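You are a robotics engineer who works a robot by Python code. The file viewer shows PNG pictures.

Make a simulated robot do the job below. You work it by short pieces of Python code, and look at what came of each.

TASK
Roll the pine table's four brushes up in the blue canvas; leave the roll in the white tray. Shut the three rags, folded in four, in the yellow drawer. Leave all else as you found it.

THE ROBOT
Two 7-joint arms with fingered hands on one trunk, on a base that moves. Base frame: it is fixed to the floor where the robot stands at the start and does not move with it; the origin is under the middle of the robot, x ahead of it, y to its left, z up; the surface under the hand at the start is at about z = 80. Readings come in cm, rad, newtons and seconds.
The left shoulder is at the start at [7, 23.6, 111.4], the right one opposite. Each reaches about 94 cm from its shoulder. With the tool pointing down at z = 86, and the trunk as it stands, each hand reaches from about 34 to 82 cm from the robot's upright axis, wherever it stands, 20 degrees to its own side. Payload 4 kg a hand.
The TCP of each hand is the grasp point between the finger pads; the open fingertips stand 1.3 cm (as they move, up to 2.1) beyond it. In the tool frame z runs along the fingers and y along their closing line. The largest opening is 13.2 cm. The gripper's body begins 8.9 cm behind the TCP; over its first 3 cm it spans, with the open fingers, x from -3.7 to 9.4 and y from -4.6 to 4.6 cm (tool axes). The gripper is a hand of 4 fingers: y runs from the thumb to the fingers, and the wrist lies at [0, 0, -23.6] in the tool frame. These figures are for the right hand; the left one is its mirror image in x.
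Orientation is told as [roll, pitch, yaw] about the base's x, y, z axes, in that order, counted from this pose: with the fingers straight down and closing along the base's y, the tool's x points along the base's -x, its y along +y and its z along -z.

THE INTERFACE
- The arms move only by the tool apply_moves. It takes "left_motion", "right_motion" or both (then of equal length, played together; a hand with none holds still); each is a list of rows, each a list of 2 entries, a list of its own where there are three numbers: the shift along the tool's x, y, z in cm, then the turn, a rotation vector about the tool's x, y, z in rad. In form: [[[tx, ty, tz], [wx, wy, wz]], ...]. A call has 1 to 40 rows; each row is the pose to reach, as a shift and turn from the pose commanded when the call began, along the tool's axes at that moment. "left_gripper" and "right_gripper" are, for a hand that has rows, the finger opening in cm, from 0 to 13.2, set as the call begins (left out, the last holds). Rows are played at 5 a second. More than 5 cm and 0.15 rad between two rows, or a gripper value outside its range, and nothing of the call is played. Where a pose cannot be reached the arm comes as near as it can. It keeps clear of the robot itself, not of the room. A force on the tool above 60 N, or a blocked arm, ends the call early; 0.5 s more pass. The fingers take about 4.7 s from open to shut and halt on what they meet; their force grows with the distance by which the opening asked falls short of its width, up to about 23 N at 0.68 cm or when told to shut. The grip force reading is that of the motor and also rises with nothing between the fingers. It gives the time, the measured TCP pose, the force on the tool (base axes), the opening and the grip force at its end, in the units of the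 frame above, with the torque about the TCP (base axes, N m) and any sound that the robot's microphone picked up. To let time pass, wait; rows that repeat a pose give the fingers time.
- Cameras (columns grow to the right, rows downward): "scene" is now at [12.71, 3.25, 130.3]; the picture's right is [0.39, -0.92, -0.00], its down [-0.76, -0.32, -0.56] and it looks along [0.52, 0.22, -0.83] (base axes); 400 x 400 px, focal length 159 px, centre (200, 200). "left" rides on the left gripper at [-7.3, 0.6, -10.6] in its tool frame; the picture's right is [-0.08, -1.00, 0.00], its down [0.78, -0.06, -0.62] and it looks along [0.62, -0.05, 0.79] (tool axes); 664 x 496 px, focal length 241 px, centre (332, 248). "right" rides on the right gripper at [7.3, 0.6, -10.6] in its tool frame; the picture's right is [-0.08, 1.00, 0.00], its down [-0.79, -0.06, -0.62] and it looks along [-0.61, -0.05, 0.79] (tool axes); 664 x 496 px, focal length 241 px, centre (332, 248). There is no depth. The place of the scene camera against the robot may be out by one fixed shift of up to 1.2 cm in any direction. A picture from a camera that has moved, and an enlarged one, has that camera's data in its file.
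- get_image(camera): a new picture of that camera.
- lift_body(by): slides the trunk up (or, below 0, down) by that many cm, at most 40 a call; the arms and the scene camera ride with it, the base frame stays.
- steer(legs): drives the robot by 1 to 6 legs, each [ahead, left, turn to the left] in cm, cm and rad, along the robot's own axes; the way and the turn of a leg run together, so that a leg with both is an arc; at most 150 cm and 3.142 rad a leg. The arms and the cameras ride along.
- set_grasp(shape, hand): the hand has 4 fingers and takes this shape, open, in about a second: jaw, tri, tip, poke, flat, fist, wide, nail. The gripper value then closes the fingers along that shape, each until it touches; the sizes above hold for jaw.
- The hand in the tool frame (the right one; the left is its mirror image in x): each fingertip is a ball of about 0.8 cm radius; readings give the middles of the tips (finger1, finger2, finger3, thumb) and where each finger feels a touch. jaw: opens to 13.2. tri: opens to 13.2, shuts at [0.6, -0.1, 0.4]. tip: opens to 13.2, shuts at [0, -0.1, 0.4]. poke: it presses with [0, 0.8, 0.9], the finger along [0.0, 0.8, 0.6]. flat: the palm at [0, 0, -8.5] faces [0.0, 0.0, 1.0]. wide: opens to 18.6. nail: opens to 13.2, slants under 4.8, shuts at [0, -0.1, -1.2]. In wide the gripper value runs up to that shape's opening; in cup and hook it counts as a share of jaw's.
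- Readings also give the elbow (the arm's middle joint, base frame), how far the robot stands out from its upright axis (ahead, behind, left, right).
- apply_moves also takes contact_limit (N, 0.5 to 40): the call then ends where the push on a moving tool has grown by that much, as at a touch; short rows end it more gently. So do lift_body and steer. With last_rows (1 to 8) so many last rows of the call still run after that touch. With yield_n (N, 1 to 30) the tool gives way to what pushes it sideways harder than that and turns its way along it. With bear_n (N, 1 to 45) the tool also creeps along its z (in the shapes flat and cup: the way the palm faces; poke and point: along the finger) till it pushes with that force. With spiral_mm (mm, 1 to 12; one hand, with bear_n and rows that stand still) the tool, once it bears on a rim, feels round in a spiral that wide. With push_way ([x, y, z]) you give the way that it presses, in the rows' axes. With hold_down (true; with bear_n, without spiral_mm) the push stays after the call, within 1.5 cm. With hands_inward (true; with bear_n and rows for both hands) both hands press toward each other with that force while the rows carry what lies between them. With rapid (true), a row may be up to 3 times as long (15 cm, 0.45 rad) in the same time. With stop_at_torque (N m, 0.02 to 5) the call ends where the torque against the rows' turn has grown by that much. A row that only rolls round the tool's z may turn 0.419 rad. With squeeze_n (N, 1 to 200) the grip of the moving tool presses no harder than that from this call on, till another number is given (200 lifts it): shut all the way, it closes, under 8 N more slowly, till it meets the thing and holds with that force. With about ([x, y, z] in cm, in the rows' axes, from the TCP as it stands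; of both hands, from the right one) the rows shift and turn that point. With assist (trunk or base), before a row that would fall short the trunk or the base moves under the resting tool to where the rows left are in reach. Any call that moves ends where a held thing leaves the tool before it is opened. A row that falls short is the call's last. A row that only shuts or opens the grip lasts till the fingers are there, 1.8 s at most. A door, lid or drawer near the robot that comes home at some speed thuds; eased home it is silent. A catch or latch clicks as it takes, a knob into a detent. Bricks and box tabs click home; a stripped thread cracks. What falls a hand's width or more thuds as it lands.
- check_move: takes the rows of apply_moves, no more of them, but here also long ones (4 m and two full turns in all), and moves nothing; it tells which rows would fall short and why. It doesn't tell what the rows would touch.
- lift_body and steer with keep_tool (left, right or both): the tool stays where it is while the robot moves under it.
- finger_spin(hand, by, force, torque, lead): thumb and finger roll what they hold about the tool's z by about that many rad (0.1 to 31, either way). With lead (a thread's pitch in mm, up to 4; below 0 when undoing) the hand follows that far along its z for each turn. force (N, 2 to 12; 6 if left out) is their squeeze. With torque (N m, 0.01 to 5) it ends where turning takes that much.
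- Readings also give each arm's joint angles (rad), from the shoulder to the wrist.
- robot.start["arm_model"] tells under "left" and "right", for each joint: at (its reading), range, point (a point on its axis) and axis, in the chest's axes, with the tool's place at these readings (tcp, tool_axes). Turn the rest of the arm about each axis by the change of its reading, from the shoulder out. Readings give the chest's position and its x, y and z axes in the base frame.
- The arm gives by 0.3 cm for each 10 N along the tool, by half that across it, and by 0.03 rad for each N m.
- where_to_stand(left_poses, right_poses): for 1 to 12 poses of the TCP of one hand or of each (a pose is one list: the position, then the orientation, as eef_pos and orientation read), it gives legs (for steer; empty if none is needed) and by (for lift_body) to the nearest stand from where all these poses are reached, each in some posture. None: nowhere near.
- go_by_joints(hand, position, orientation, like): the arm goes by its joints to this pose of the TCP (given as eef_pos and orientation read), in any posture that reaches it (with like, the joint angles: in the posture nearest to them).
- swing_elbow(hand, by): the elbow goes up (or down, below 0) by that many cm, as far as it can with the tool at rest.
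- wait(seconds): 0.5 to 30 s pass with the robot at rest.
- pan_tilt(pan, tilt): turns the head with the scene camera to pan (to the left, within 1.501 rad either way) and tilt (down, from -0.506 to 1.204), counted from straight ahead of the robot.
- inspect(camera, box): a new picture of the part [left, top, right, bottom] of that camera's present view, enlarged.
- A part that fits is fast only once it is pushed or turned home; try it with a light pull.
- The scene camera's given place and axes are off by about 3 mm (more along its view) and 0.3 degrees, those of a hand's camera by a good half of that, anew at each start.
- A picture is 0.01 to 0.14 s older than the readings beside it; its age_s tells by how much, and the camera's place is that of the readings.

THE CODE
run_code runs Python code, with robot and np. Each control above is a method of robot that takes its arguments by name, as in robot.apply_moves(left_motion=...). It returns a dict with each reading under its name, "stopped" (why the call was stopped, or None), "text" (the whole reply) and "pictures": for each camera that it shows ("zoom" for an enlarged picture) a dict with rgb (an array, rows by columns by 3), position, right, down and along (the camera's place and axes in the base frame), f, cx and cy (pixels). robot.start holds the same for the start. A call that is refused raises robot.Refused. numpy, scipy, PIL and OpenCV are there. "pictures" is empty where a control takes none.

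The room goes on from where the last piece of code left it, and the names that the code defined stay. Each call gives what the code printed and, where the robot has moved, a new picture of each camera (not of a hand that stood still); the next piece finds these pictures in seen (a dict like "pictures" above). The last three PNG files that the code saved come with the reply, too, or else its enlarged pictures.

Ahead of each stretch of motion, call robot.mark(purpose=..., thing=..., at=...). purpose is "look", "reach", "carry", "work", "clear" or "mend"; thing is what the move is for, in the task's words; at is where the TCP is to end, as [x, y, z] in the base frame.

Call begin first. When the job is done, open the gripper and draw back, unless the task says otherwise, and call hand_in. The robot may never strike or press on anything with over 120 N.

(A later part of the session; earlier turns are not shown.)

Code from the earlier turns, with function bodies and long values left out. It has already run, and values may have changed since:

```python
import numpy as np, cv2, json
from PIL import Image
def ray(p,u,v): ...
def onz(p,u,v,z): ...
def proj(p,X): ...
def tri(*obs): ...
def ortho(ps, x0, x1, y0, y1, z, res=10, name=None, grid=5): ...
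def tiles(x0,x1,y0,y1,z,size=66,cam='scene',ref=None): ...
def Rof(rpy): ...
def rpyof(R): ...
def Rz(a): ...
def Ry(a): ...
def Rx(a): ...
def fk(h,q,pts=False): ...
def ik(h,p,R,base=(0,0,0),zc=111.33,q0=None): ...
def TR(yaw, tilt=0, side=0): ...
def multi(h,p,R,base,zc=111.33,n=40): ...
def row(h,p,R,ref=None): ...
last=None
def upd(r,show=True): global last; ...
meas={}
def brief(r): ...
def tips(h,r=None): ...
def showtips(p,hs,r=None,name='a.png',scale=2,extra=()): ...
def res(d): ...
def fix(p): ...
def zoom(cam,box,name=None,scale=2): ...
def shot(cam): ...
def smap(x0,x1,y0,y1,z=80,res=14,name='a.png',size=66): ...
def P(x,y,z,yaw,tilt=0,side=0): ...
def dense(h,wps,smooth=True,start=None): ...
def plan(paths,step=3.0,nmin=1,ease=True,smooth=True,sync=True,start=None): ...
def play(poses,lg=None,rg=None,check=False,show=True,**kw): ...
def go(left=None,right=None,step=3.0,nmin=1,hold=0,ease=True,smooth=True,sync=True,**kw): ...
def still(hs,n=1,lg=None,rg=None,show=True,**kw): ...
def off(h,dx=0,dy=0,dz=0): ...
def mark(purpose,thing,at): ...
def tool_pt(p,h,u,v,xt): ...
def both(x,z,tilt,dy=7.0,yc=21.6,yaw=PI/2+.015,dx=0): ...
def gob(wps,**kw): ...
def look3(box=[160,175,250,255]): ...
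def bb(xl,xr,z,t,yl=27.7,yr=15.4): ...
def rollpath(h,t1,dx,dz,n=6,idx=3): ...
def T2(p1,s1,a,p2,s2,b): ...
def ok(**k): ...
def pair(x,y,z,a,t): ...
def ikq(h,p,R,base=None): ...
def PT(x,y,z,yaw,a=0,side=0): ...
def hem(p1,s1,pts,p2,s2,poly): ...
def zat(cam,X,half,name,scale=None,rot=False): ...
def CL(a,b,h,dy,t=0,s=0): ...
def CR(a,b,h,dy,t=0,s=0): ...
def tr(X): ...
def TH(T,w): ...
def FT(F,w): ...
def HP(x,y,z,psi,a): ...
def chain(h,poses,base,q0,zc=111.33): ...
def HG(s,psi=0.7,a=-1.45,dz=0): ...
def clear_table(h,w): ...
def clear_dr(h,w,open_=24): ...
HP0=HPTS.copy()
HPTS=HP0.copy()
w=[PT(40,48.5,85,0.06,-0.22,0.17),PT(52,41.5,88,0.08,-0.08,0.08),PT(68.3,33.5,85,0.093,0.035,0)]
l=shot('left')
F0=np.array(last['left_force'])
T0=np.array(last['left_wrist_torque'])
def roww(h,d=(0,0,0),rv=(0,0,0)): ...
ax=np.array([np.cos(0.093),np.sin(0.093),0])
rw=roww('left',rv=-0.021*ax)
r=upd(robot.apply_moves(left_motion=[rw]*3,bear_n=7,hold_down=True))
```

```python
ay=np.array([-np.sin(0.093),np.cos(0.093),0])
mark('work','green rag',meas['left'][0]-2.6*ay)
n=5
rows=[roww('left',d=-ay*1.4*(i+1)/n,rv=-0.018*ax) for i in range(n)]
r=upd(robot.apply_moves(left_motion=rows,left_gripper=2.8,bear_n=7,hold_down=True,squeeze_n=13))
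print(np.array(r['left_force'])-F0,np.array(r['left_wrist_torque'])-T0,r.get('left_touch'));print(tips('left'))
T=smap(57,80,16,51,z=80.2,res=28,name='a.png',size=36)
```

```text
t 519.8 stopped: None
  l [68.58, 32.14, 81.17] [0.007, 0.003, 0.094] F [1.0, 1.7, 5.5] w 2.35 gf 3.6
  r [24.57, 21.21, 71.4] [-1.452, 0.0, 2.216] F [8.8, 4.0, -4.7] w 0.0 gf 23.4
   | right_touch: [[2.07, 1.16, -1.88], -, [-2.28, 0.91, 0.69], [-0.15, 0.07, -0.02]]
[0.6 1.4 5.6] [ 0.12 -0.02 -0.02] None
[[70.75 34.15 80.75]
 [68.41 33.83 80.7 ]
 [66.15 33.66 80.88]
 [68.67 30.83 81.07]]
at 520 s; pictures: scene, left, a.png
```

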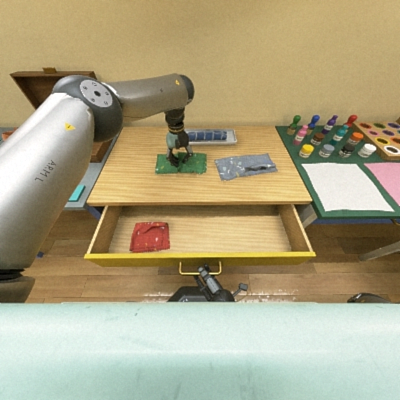

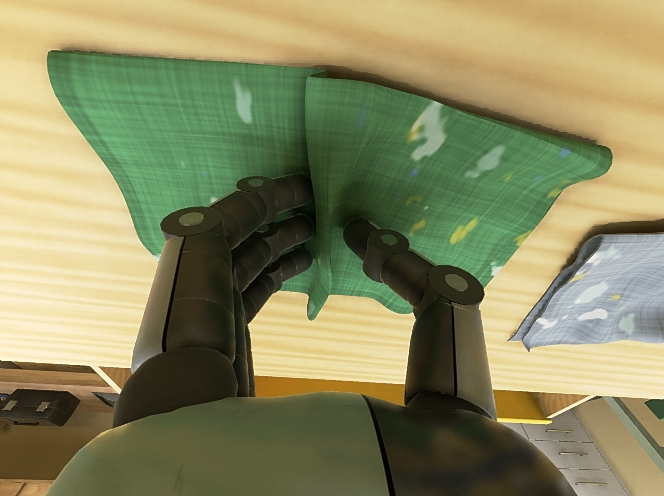

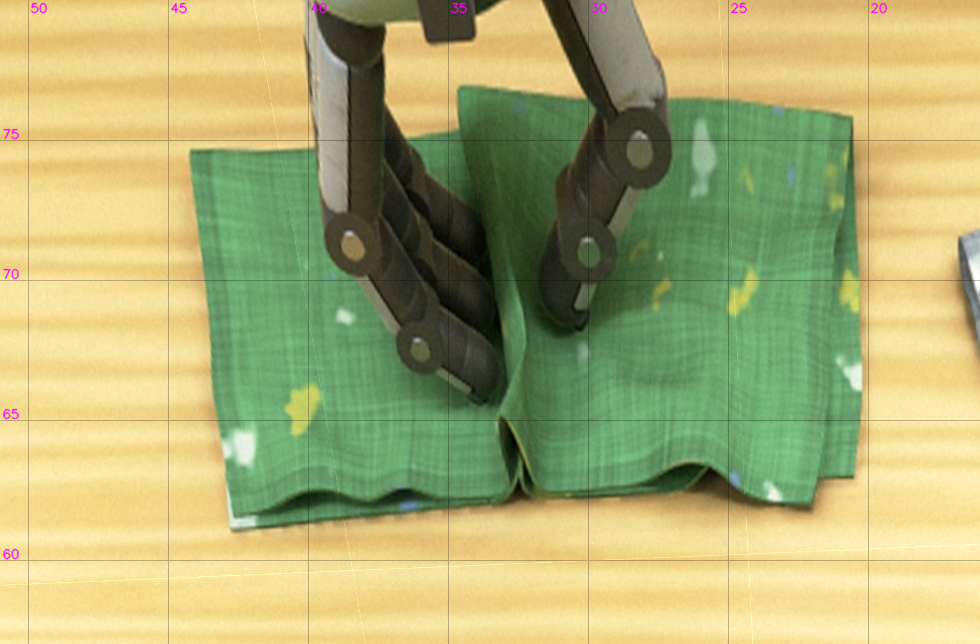

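```python
r=upd(robot.apply_moves(left_motion=[roww('left',rv=0.05*ax)]*3,bear_n=6,hold_down=True))
print(np.array(r['left_force'])-F0,np.array(r['left_wrist_torque'])-T0);print(tips('left'))
n=4
rows=[roww('left',d=-ay*0.35*min(1,(i+1)/2)) for i in range(n)]
r=upd(robot.apply_moves(left_motion=rows,left_gripper=0.0,bear_n=5,squeeze_n=9))
print(np.array(r['left_force'])-F0,np.array(r['left_wrist_torque'])-T0,r.get('left_touch'));print(tips('left'))
T=smap(57,80,16,51,z=80.2,res=28,name='a.png',size=36)
```

```text
t 520.9 stopped: None
  l [68.58, 31.97, 81.29] [0.045, -0.002, 0.094] F [0.5, 0.8, 6.6] w 2.21 gf 0.2
  r [24.57, 21.21, 71.4] [-1.452, 0.0, 2.216] F [9.1, 4.3, -4.9] w 0.0 gf 23.0
   | right_touch: [[2.06, 1.14, -1.9], -, [-2.3, 0.9, 0.65], [-0.16, 0.1, -0.06]]
[0.1 0.5 6.7] [-0.05 -0.01  0.01]
[[70.7  34.03 80.88]
 [68.42 33.75 80.87]
 [66.09 33.68 80.88]
 [68.71 30.34 81.01]]
t 522.2 stopped: None
  l [68.61, 31.75, 81.2] [0.05, -0.002, 0.096] F [0.3, 1.2, 4.6] w 1.05 gf 9.2
  r [24.54, 21.19, 71.39] [-1.452, 0.0, 2.216] F [8.7, 4.6, -4.7] w 0.0 gf 23.0
   | right_touch: [[2.1, 1.1, -1.92], -, [-2.28, 0.87, 0.56], [-0.18, 0.1, 0.01]]
[-0.1  0.9  4.7] [0.07 0.02 0.  ] None
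[[70.77 33.03 80.85]
 [68.47 33.02 80.79]
 [66.21 32.63 80.84]
 [68.61 30.98 80.98]]
at 523 s; pictures: scene, left, a.png
```

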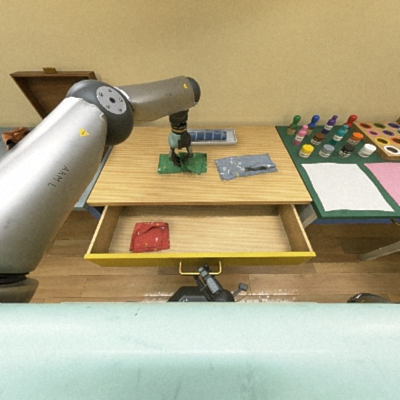

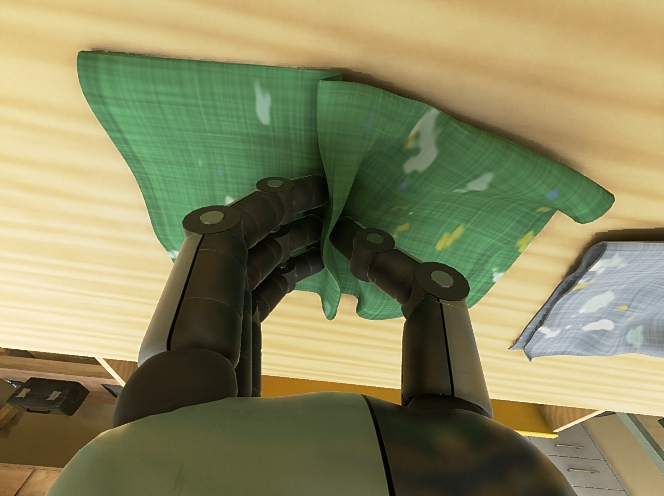

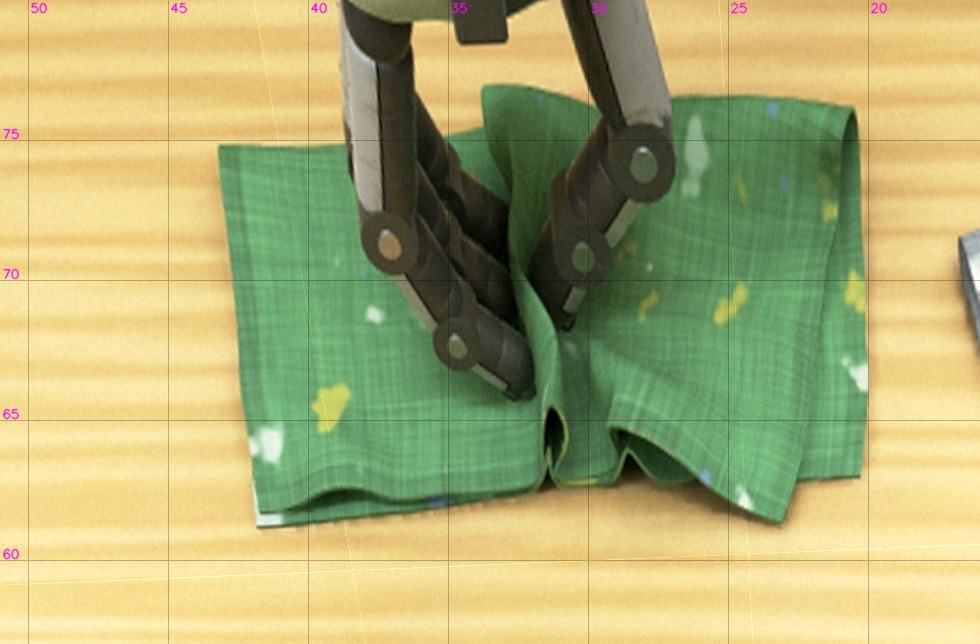

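```python
p=meas['left'][0]
mark('carry','green rag',[p[0],p[1],94])
go(left=[PT(p[0],p[1],p[2]+2.5,0.093,0.03,0)],step=0.7,ease=False)
print(last['left_fingertips'])
zz=zat('scene',[68,32,82],24,'a.png')
```

```text
t 523.9 stopped: None
  l [68.67, 31.64, 83.46] [0.032, 0.003, 0.088] F [0.2, 0.2, -0.1] w 0.51 gf 8.6
  r [24.54, 21.19, 71.39] [-1.452, -0.002, 2.216] F [8.2, 4.5, -4.6] w 0.0 gf 23.7
   | right_touch: [[2.1, 1.09, -1.9], -, [-2.28, 0.93, 0.56], [-0.13, 0.1, 0.05]]
[[-2.25, 0.69, 0.3], [0.0, 1.03, 0.55], [2.3, 0.65, 0.29], [-0.02, -0.74, 0.09]]
at 524 s; pictures: scene, left, a.png
```

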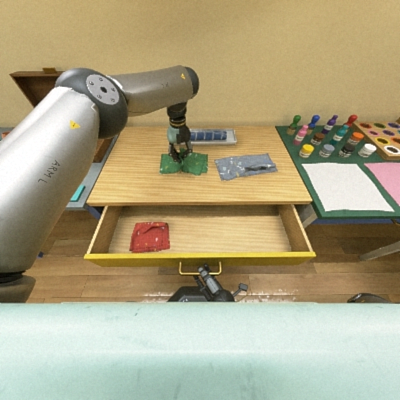

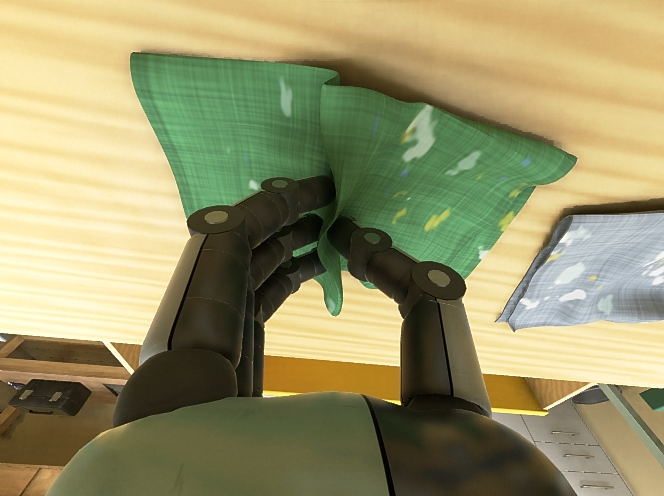

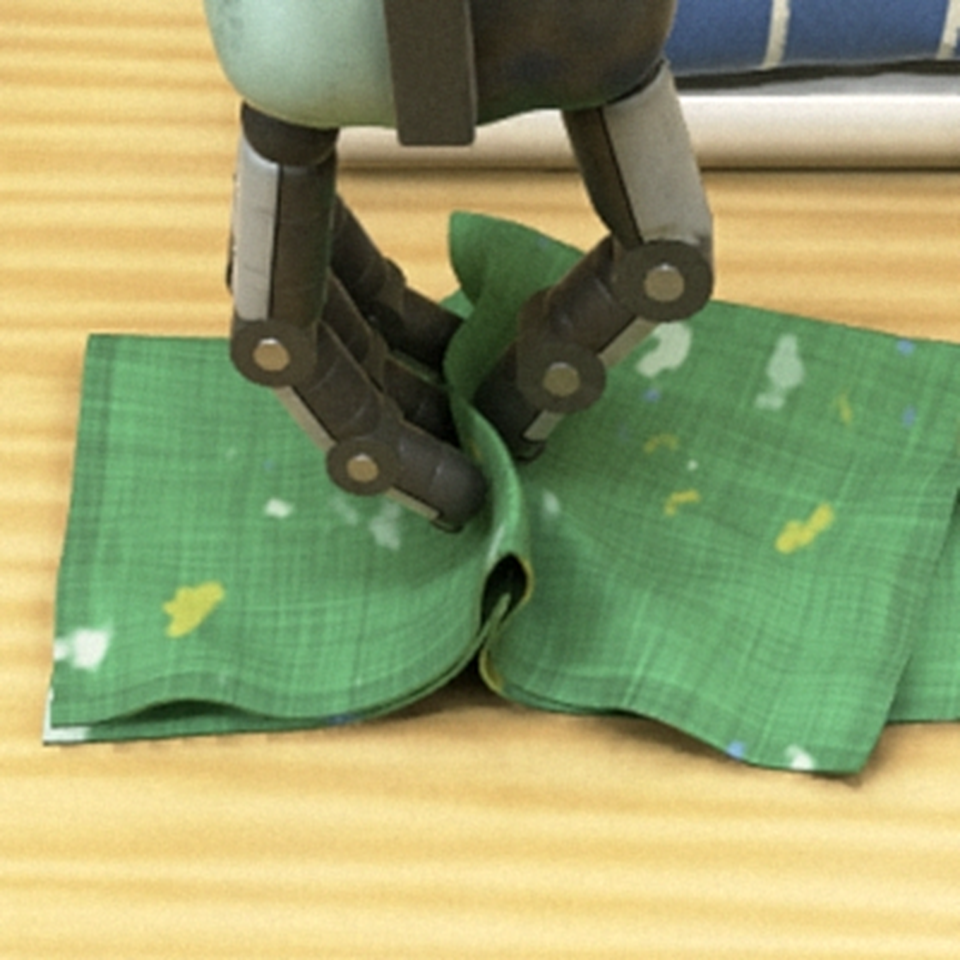

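```python
go(left=[PT(p[0]-0.3,p[1]-0.3,88,0.093,0.02,0),PT(p[0]-1.5,p[1]-0.8,94.5,0.085,0.0,0)],step=1.5)
print(last['left_fingertips'])
zz=zat('scene',[67,31,89],26,'a.png')
```

```text
t 526.6 stopped: None
  l [67.07, 30.99, 94.51] [-0.003, 0.005, 0.088] F [0.4, 0.1, -0.3] w 0.51 gf 9.0
  r [24.54, 21.2, 71.38] [-1.452, -0.002, 2.216] F [7.9, 4.1, -4.2] w 0.0 gf 22.6
   | right_touch: [[2.07, 1.06, -1.89], -, [-2.27, 0.85, 0.59], [-0.14, 0.18, 0.03]]
[[-2.25, 0.69, 0.3], [0.0, 1.03, 0.55], [2.3, 0.65, 0.29], [-0.02, -0.74, 0.09]]
at 527 s; pictures: scene, left, a.png
```

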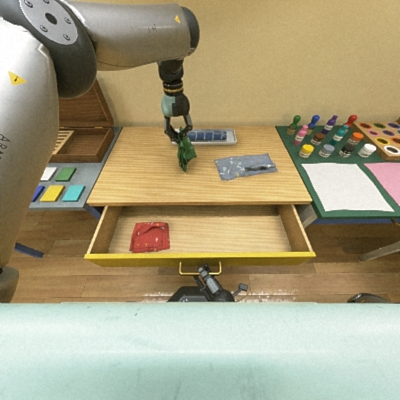

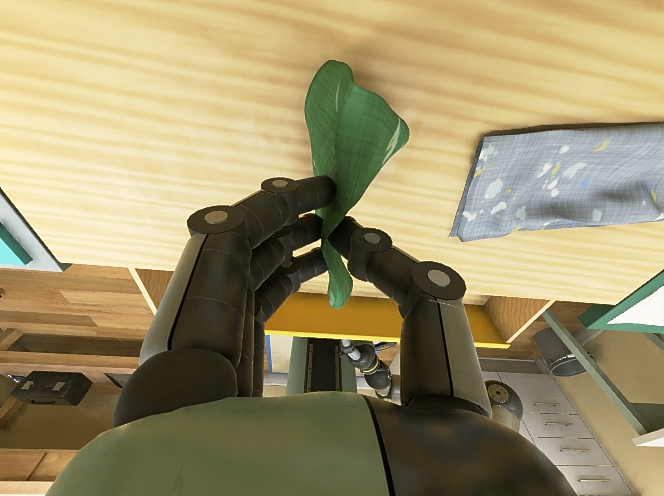

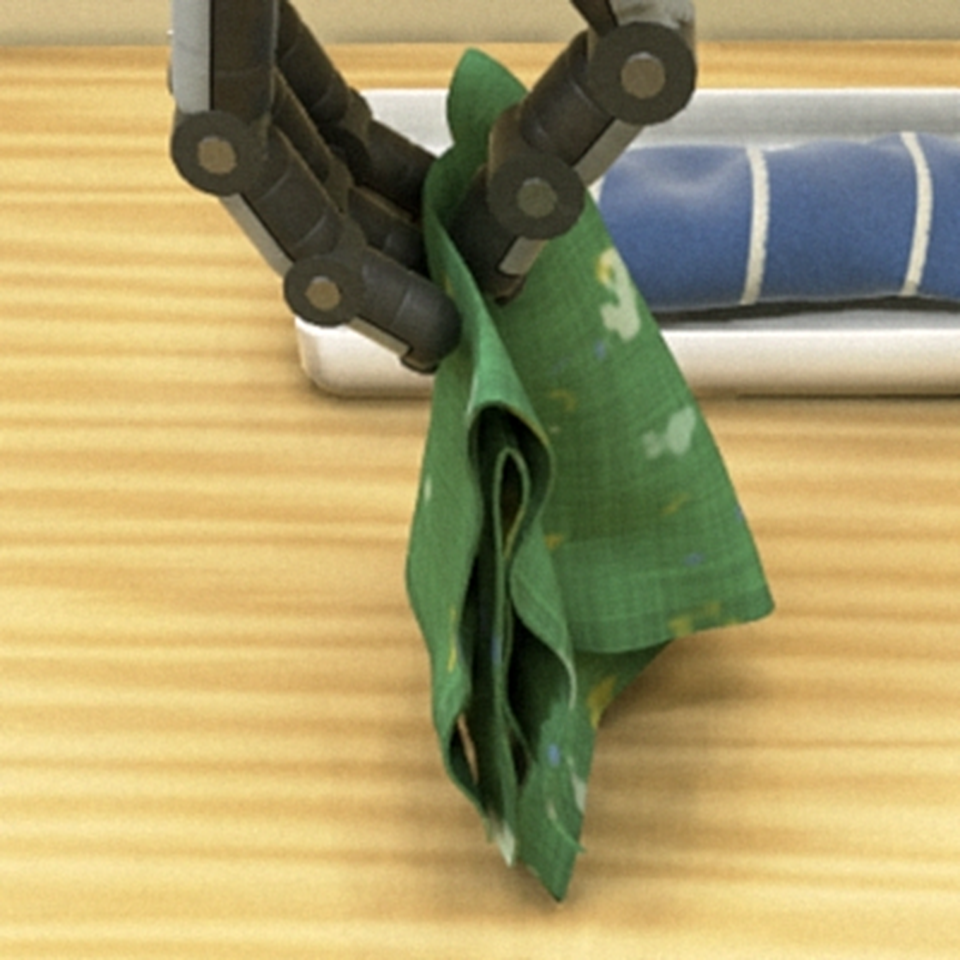

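```python
def dx(y): return 37.1+0.047*(46-y)
wa=[PT(52,21,94.3,0.06,0,0.05),PT(41,12.5,93,0.047,0,0.13),PT(dx(8.5),8.5,85,0.047,0,0.18),PT(dx(10),10,80,0.047,-0.05,0.2),
    PT(dx(14),14,76.8,0.047,-0.18,0.22),PT(dx(19.5),19.5,73.3,0.047,-0.36,0.22),PT(dx(24),24,70.5,0.047,-0.52,0.22),PT(dx(27),27,69.1,0.047,-0.62,0.22)]
print(clear_dr('left',wa),ok(left=wa))
ps_=plan({'left':wa},2.2)['left'];print(len(ps_))
print(np.array([q[0] for q in ps_]).round(1))
```

```text
[2.2, 1.3, 18.8, 1.0] True
33
[[66.4 30.6 94.5]
 [65.1 29.8 94.5]
 [63.2 28.6 94.5]
 [61.4 27.5 94.5]
 [59.6 26.3 94.5]
 [57.9 25.1 94.4]
 [56.1 23.9 94.4]
 [54.4 22.7 94.4]
 [52.6 21.4 94.3]
 [50.8 20.2 94.3]
 [48.9 18.8 94.2]
 [46.9 17.5 94. ]
 [45.  16.1 93.8]
 [43.3 14.8 93.6]
 [41.9 13.5 93.3]
 [40.9 12.4 92.9]
 [40.2 11.2 91.8]
 [39.6 10.  89.9]
 [39.1  9.  87.6]
 [38.9  8.5 85.4]
 [38.8  8.7 83.3]
 [38.8  9.4 81.1]
 [38.8 10.4 79.4]
 [38.7 12.1 78.1]
 [38.6 14.  76.8]
 [38.5 15.7 75.6]
 [38.4 17.5 74.5]
 [38.4 19.4 73.4]
 [38.3 21.2 72.2]
 [38.2 23.  71.1]
 [38.1 24.9 70.1]
 [38.  26.3 69.4]
 [38.  27.  69.1]]
at 527 s; pictures: scene
```

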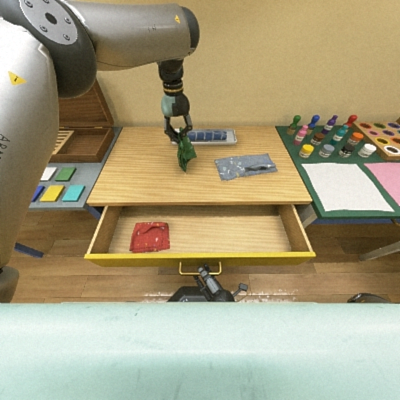

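```python
wa=[PT(52,20.5,94.3,0.06,0,0.05),PT(41.2,11,93,0.047,0,0.13),PT(dx(6.5),6.5,86,0.047,0,0.18),PT(dx(8.5),8.5,81,0.047,-0.05,0.2),
    PT(dx(13.5),13.5,77.4,0.047,-0.18,0.22),PT(dx(19.5),19.5,73.6,0.047,-0.36,0.22),PT(dx(24),24,70.7,0.047,-0.52,0.22),PT(dx(27),27,69.1,0.047,-0.62,0.22)]
c=clear_dr('left',wa);g=ok(left=wa);print(c,g)
if g and min(c)>0.5:
    mark('carry','green rag',wa[-1][0])
    go(left=wa,step=2.2)
    zz=zat('scene',[39,24,67],34,'a.png')
```

```text
[2.2, 1.3, 17.8, 1.0] True
t 534.5 stopped: None
  l [37.94, 27.25, 69.01] [-0.632, -0.18, 0.177] F [0.0, 0.3, -0.2] w 0.51 gf 9.2
  r [24.52, 21.2, 71.38] [-1.451, 0.0, 2.216] F [7.7, 3.4, -4.4] w 0.0 gf 22.9
   | right_touch: [[2.11, 1.06, -1.98], -, [-2.25, 0.88, 0.57], [-0.18, 0.1, 0.02]]
at 534 s; pictures: scene, left, a.png
```

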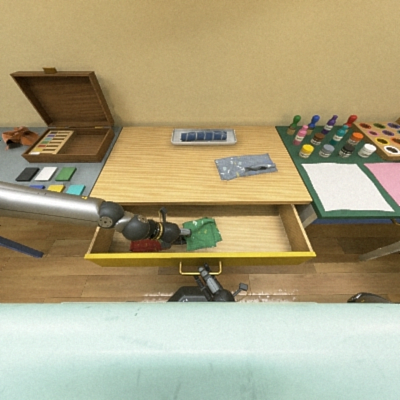

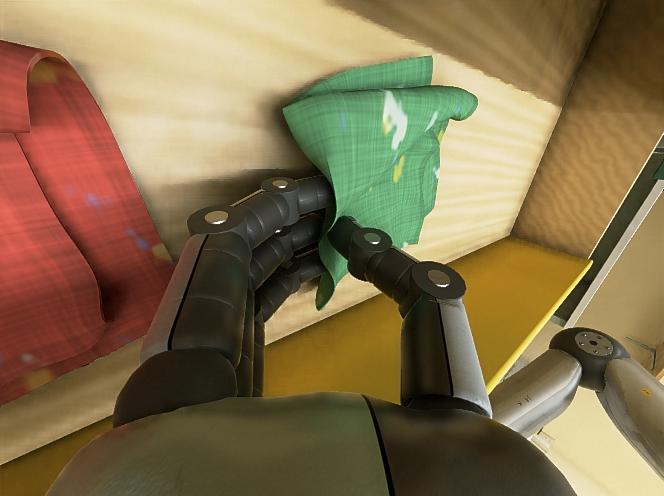

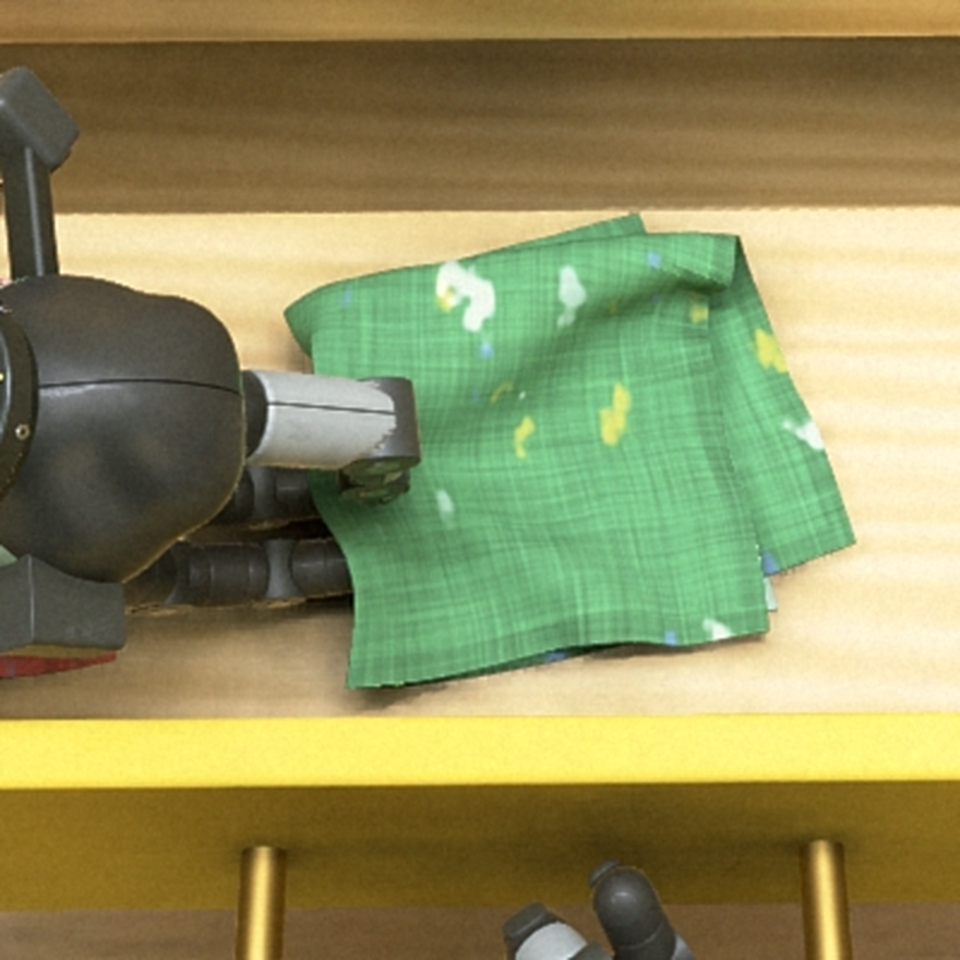

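```python
w2=[PT(37.9,29.3,70.6,0.047,-0.55,0.22),PT(38,31,74,0.047,-0.45,0.22),PT(38.2,32.5,80,0.047,-0.35,0.22)]
print(clear_dr('left',w2),ok(left=w2))
mark('clear','green rag',w2[-1][0])
still(['left'],2,lg=3.0,show=False)
go(left=w2,step=1.5)
T=smap(27,51,8,54,z=67,res=22,name='a.png',size=40)
zl=zat('left',[39,23,67],85,'b.png')
```

```text
[2.2, 1.3, 18.5, 1.3] True
t 538.9 stopped: None
  l [38.17, 32.56, 79.85] [-0.363, -0.21, 0.124] F [0.2, 0.4, -0.5] w 2.92 gf 0.0
  r [24.51, 21.2, 71.38] [-1.452, 0.0, 2.216] F [7.4, 3.0, -4.4] w 0.0 gf 23.2
   | right_touch: [[2.13, 1.11, -1.88], -, [-2.27, 0.9, 0.63], [-0.16, 0.08, 0.11]]
at 539 s; pictures: scene, left, a.png, b.png
```

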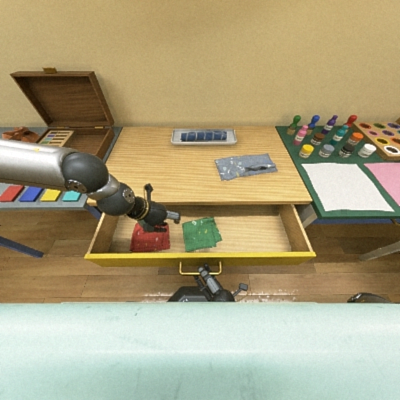

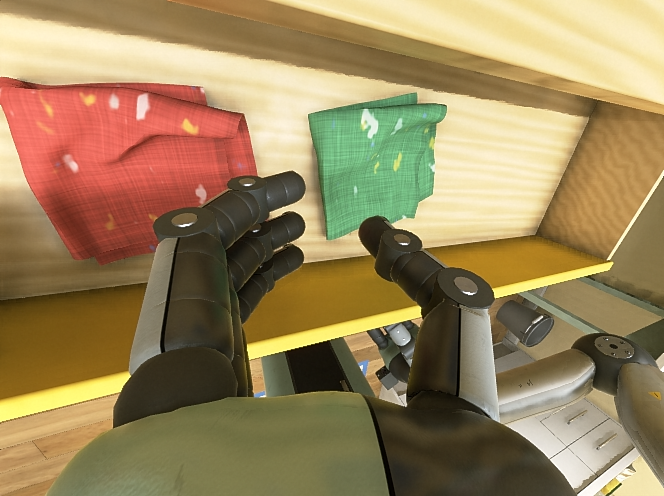

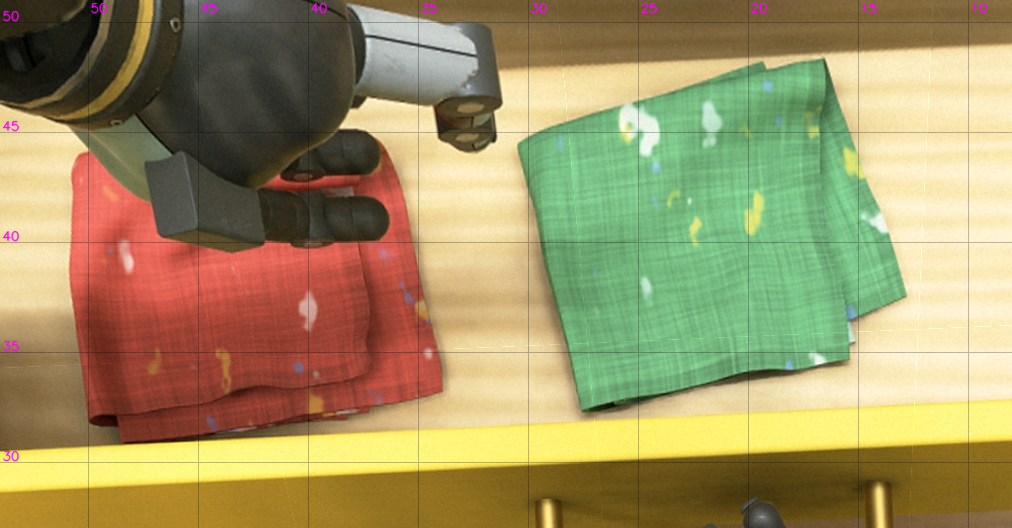

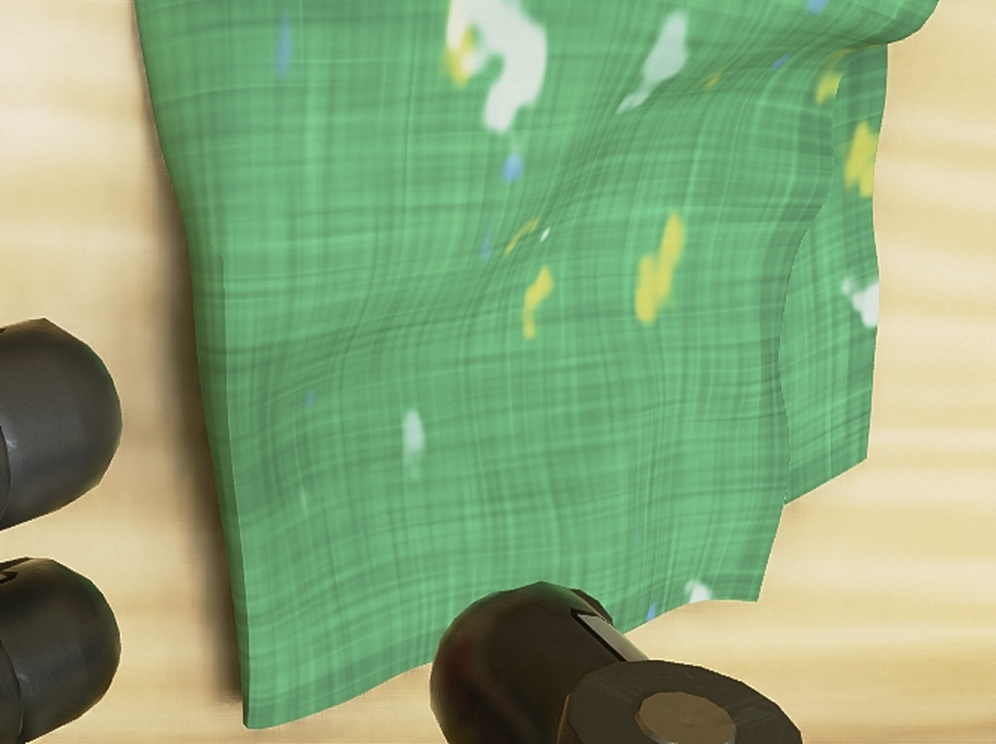

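```python
HPTS[4:6,1]=5.3;HPTS[0,1]=-5.5;HPTS[1,1]=-1.8;HPTS[6,1]=1.4
w=[PT(37.2,33.5,74,0.1,-0.3,0.12),PT(36.3,34.0,68.6,0.14,-0.27,0.05)]
c=clear_dr('left',w+[PT(36.1,36.0,68.0,0.14,-0.27,0.05)]);g=ok(left=w);print(c,g)
HPTS=HP0.copy()
if g and min(c[:3])>0.6:
    mark('reach','red rag',w[-1][0])
    go(left=w,lg=1.2,step=2.0)
    print(tips('left'))
    zz=zat('scene',[38,37,67],26,'a.png')
    zl=zat('left',[37,35.5,66.6],110,'b.png')
```

```text
[1.9, 1.2, 14.9, 0.8] True
t 541.0 stopped: None
  l [36.26, 34.09, 68.64] [-0.266, -0.047, 0.152] F [0.4, 0.5, -0.1] w 1.26 gf 0.1
  r [24.5, 21.2, 71.38] [-1.45, 0.0, 2.217] F [7.9, 3.3, -4.1] w 0.0 gf 23.3
   | right_touch: [[2.11, 1.02, -1.85], -, [-2.3, 0.88, 0.57], [-0.17, 0.1, -0.03]]
[[38.37 35.63 67.89]
 [36.14 35.29 67.78]
 [33.82 35.01 67.64]
 [36.46 32.51 68.66]]
at 541 s; pictures: scene, left, a.png, b.png
```

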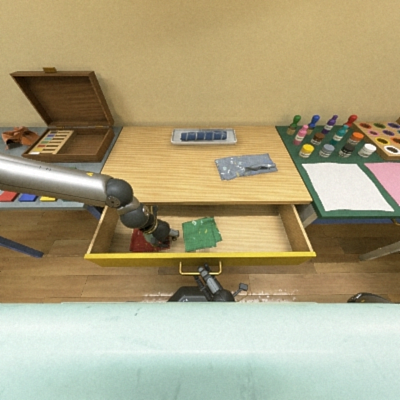

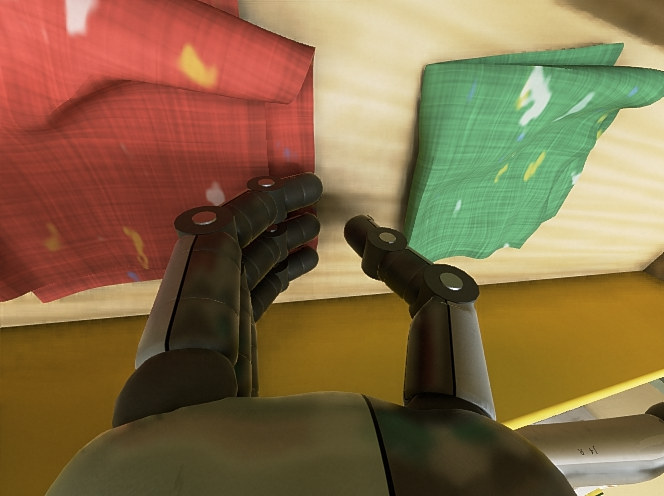

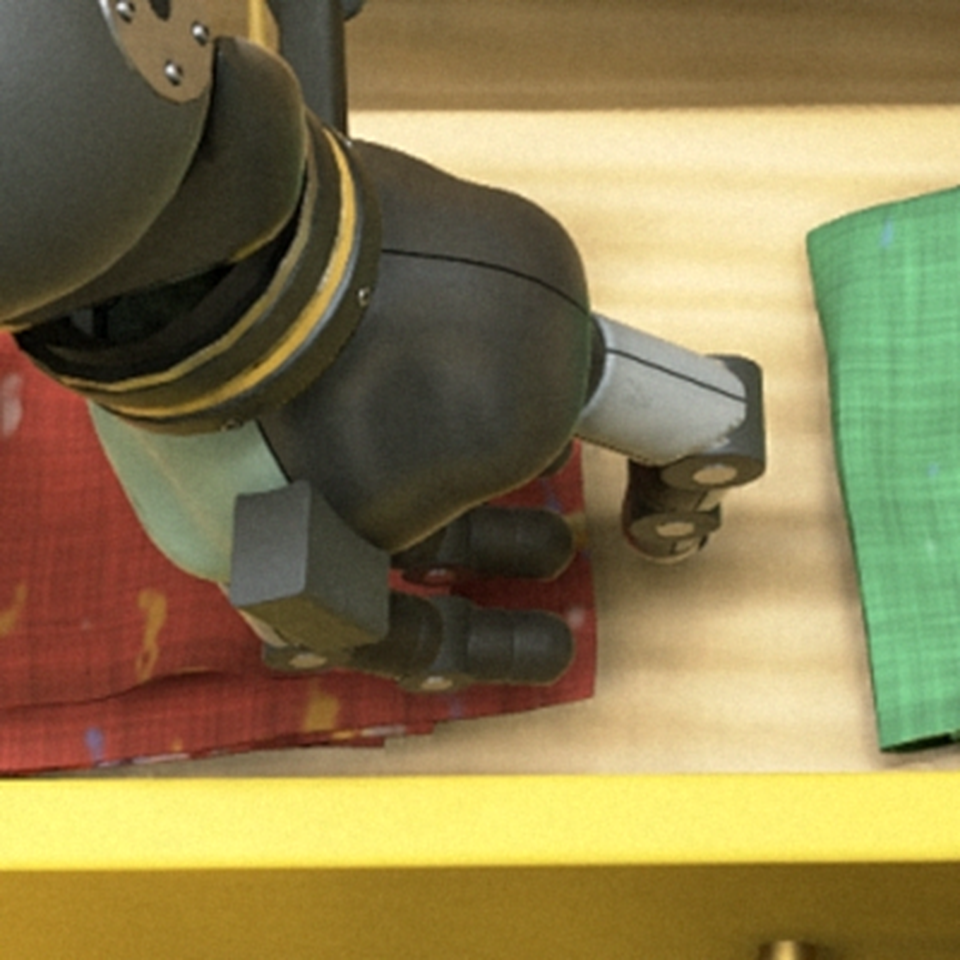

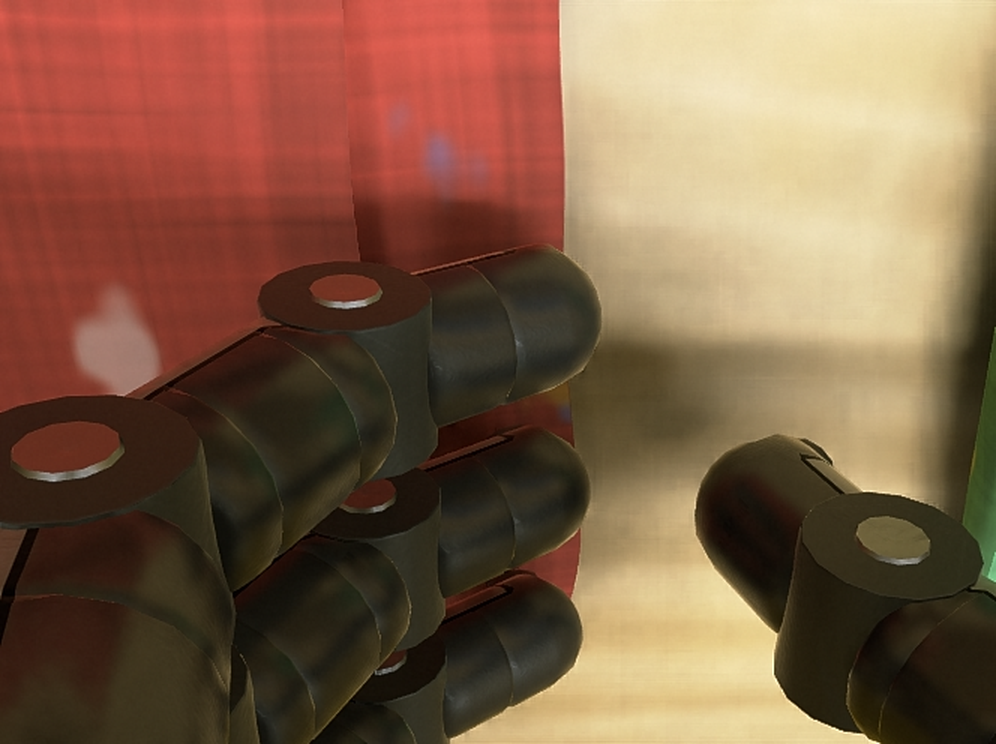

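```python
mark('work','red rag',[36.0,36.1,68.1])
go(left=[PT(36.2,34.05,68.25,0.15,-0.25,0.005)],step=1.0,ease=False,show=False)
ay2=np.array([-np.sin(0.15),np.cos(0.15),0])
rows=[roww('left')]*3+[roww('left',d=ay2*0.45*(i+1)) for i in range(5)]
r=upd(robot.apply_moves(left_motion=rows,bear_n=2.0,push_way=list(map(float,meas['left'][1].T@np.array([0,0,-1.])))))
print(tips('left'))
zz=zat('scene',[38,39,67],26,'a.png')
l=shot('left');Image.fromarray(l['rgb']).resize((1162,868),Image.LANCZOS).save('b.png')
```

```text
t 543.7 stopped: None
  l [35.84, 36.26, 67.87] [-0.248, -0.005, 0.152] F [0.7, -0.1, 1.3] w 1.19 gf 0.0
  r [24.5, 21.2, 71.38] [-1.452, 0.0, 2.217] F [7.6, 2.8, -4.4] w 0.0 gf 22.5
   | right_touch: [[2.11, 1.11, -1.87], -, [-2.28, 0.89, 0.63], [-0.16, 0.03, 0.03]]
[[37.92 37.82 67.11]
 [35.59 37.43 67.07]
 [33.42 36.98 67.04]
 [36.04 34.68 67.86]]
at 544 s; pictures: scene, left, a.png, b.png
```

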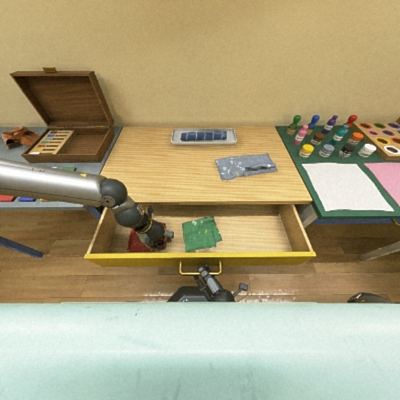

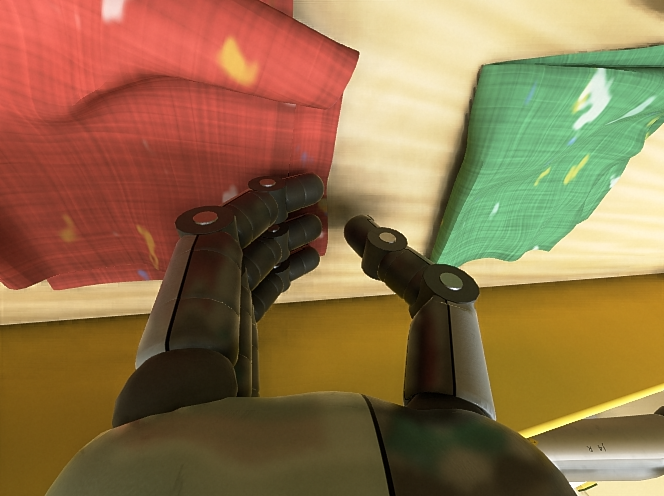

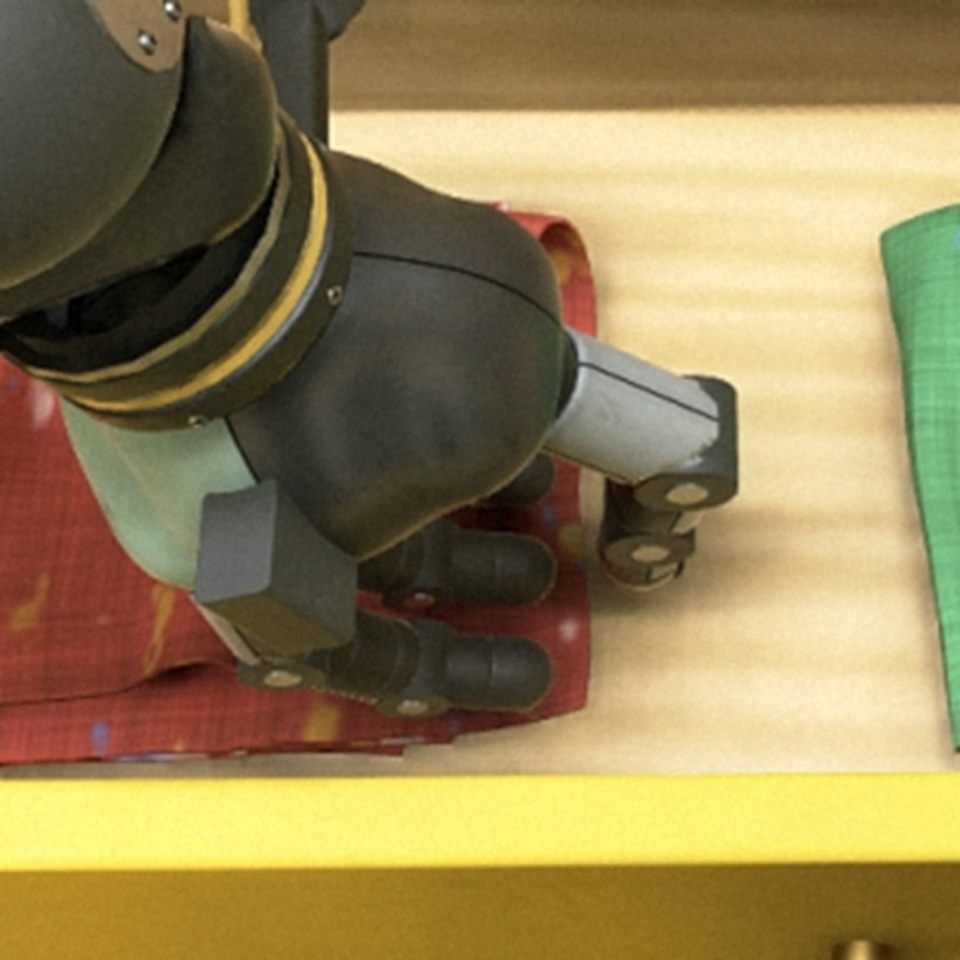

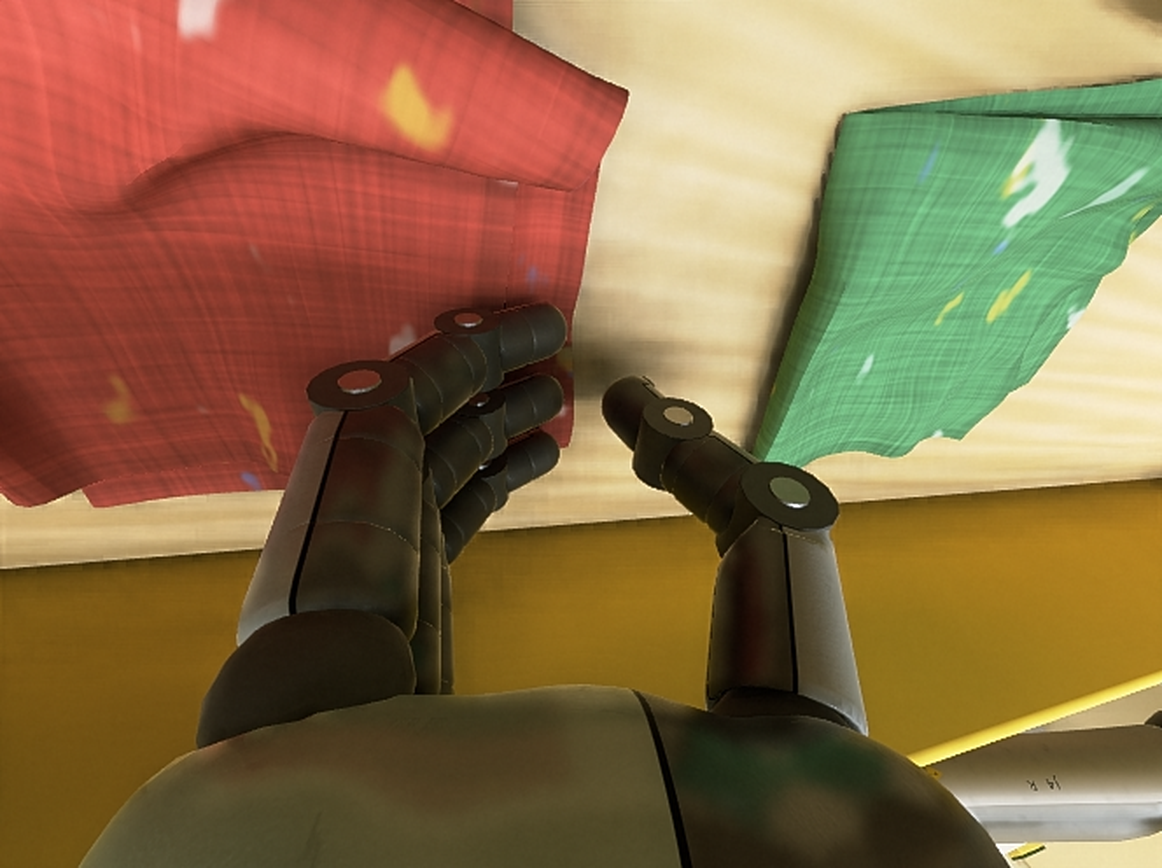

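```python
zg=zat('scene',[67,-2,81],22,'a.png')
print(last['right_joint angles'])
print([ (j['range']) for j in robot.start['arm_model']['right']['joints']] if 'joints' in robot.start['arm_model']['right'] else robot.start['arm_model']['right'])
```

```text
[0.236, 0.656, -2.168, 2.103, 1.44, 0.044, -3.016]
{'at': [1.98444, 0.25988, -2.06176, 1.49069, -1.22452, 0.43162, 1.20532], 'range': [[-1.15192, 2.96706], [-0.40143, 2.56563], [-2.56563, 2.56563], [0.03491, 2.51327], [-1.46608, 1.46608], [-2.00713, 2.00713], [-3.00197, 3.00197]], 'point': [[6.58, -16.37, 0.03], [6.58, -23.69, 0.02], [15.79, -26.37, 4.1], [38.52, -29.96, 12.56], [54.29, -7.74, 5.3], [57.36, -8.89, -1.83], [57.35, -8.87, -7.33]], 'axis': [[0.0, -1.0, -0.0013], [0.4053, 0.0011, -0.9142], [0.8835, -0.2574, 0.3914], [-0.2467, 0.4546, 0.8559], [0.8488, -0.3249, 0.4172], [0.3562, 0.9344, 0.0029], [-0.0001, 0.0032, -1.0]], 'slides': [False, False, False, False, False, False, False], 'tcp': [57.35, -8.81, -25.47], 'tool_axes': [[-1.0, -0.0013, 0.0001], [-0.0013, 1.0, 0.0032], [-0.0001, 0.0032, -1.0]]}
at 544 s; pictures: a.png
```

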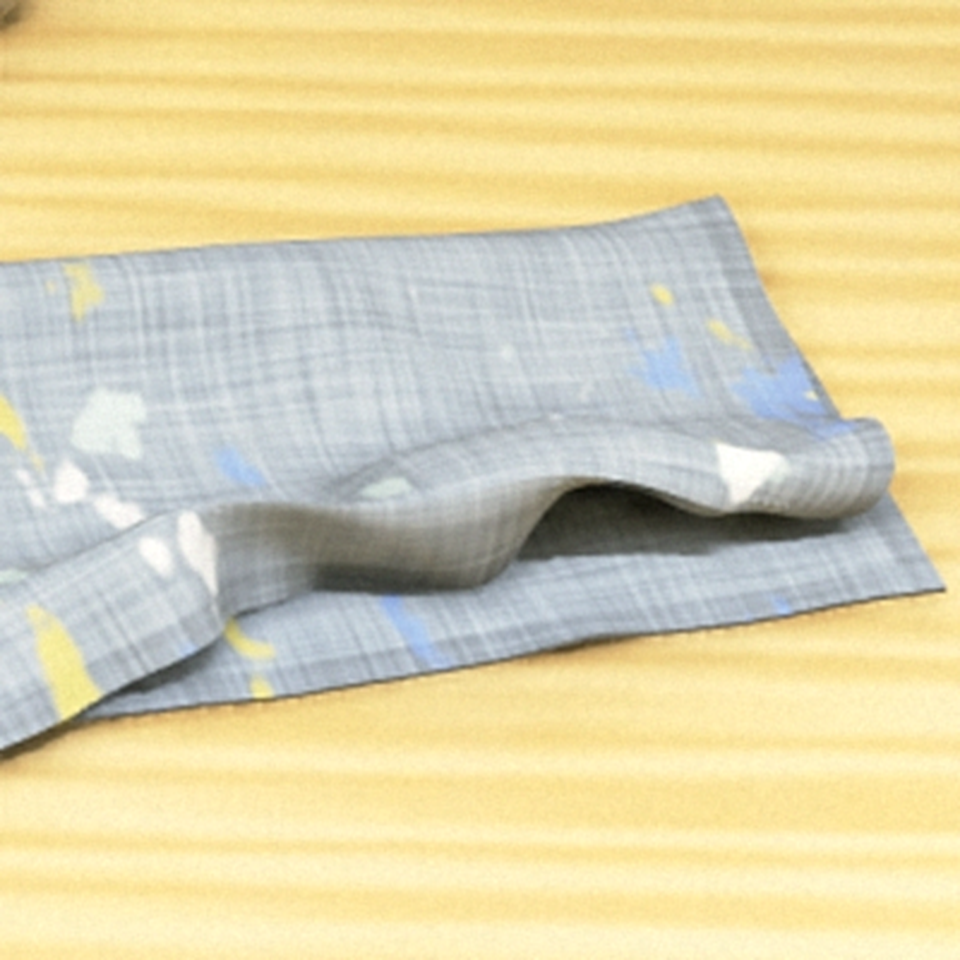

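```python
pr,Rr=meas['right']
W1=(pr-3.8*Rr[:,2]+[0,0,0.2],Rr)
wr=[W1,HP(20.8,15,79,0.5,-1.35),HP(27,6,88,0.15,-1.1),PT(42,0,92,1.2,-0.6),PT(58,1,90,0.55,-0.2),PT(68.6,2.6,85.5,0.234,0.02)]
print(ok(right=wr))
b=last['robot x, y, heading'];q=np.array(last['right_joint angles'])
ps_=plan({'right':wr},3.0)['right'];print(len(ps_))
for i,(p_,R_) in enumerate(ps_):
    q,e=ik('right',p_,R_,b,111.38,q)
    if i%3==0 or i==len(ps_)-1: print(i,p_.round(1),q.round(2),round(e,2))
print(ikq('right',*wr[-1]))
```

```text
right hand would fall short: row 2, 3, 4, 5, 6, 7, 8, 9, 10, 11, 12, 13, 14, 15, 16, 17, 18, 19, 20, 21, 22, 23, 24, 25, 26, 27, 28, 29 (row 2: joint 5, 7 at its end (1 is at the shoulder); short by 1.2 cm and 0.0 rad; another posture of the arm reaches the last pose; with assist the robot looks for a place from which the rows are in reach)
right fingertips at the last pose, as now bent (base frame): [[66.1, 1.7, 84.8], [68.0, 3.3, 84.3], [70.1, 4.6, 84.4], [68.3, 2.2, 84.8]]
False
29
0 [23.4 20.6 71.4] [ 0.21  0.68 -2.17  2.08  1.43  0.09 -2.96] 0.8
3 [20.9 16.4 76.4] [ 0.17  0.85 -2.23  2.27  1.43  0.21 -2.96] 3.22
6 [22.5 11.  83.6] [ 0.02  1.05 -2.14  2.47  1.43  0.33 -2.96] 6.44
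9 [27.4  5.7 88.2] [-0.33  1.04 -1.66  2.47  1.43  0.34 -2.96] 11.12
12 [33.3  2.3 90.6] [-0.35  0.9  -1.36  2.47  1.43  0.06 -2.96] 15.62
15 [40.   0.1 91.9] [ 0.16  0.39 -0.34  2.47 -0.01 -1.97 -2.36] 11.25
18 [46.5  0.1 91.8] [ 0.16  0.32 -0.24  2.47 -0.   -1.97 -2.27] 7.76
21 [53.   0.6 90.9] [ 0.25  0.22 -0.19  2.33 -0.   -1.97 -2.1 ] 8.81
24 [60.1  1.2 89.4] [ 0.48  0.09 -0.13  1.95  0.   -1.97 -1.92] 9.1
27 [67.6  2.4 86. ] [ 0.8  -0.02 -0.02  1.35 -0.   -1.97 -1.76] 5.55
28 [68.6  2.6 85.5] [ 0.86 -0.03 -0.    1.24 -0.   -1.97 -1.73] 4.76
(0.0, array([ 1.92,  0.25, -2.28,  0.98, -1.23,  0.63,  0.53]))
at 544 s; pictures: scene
```

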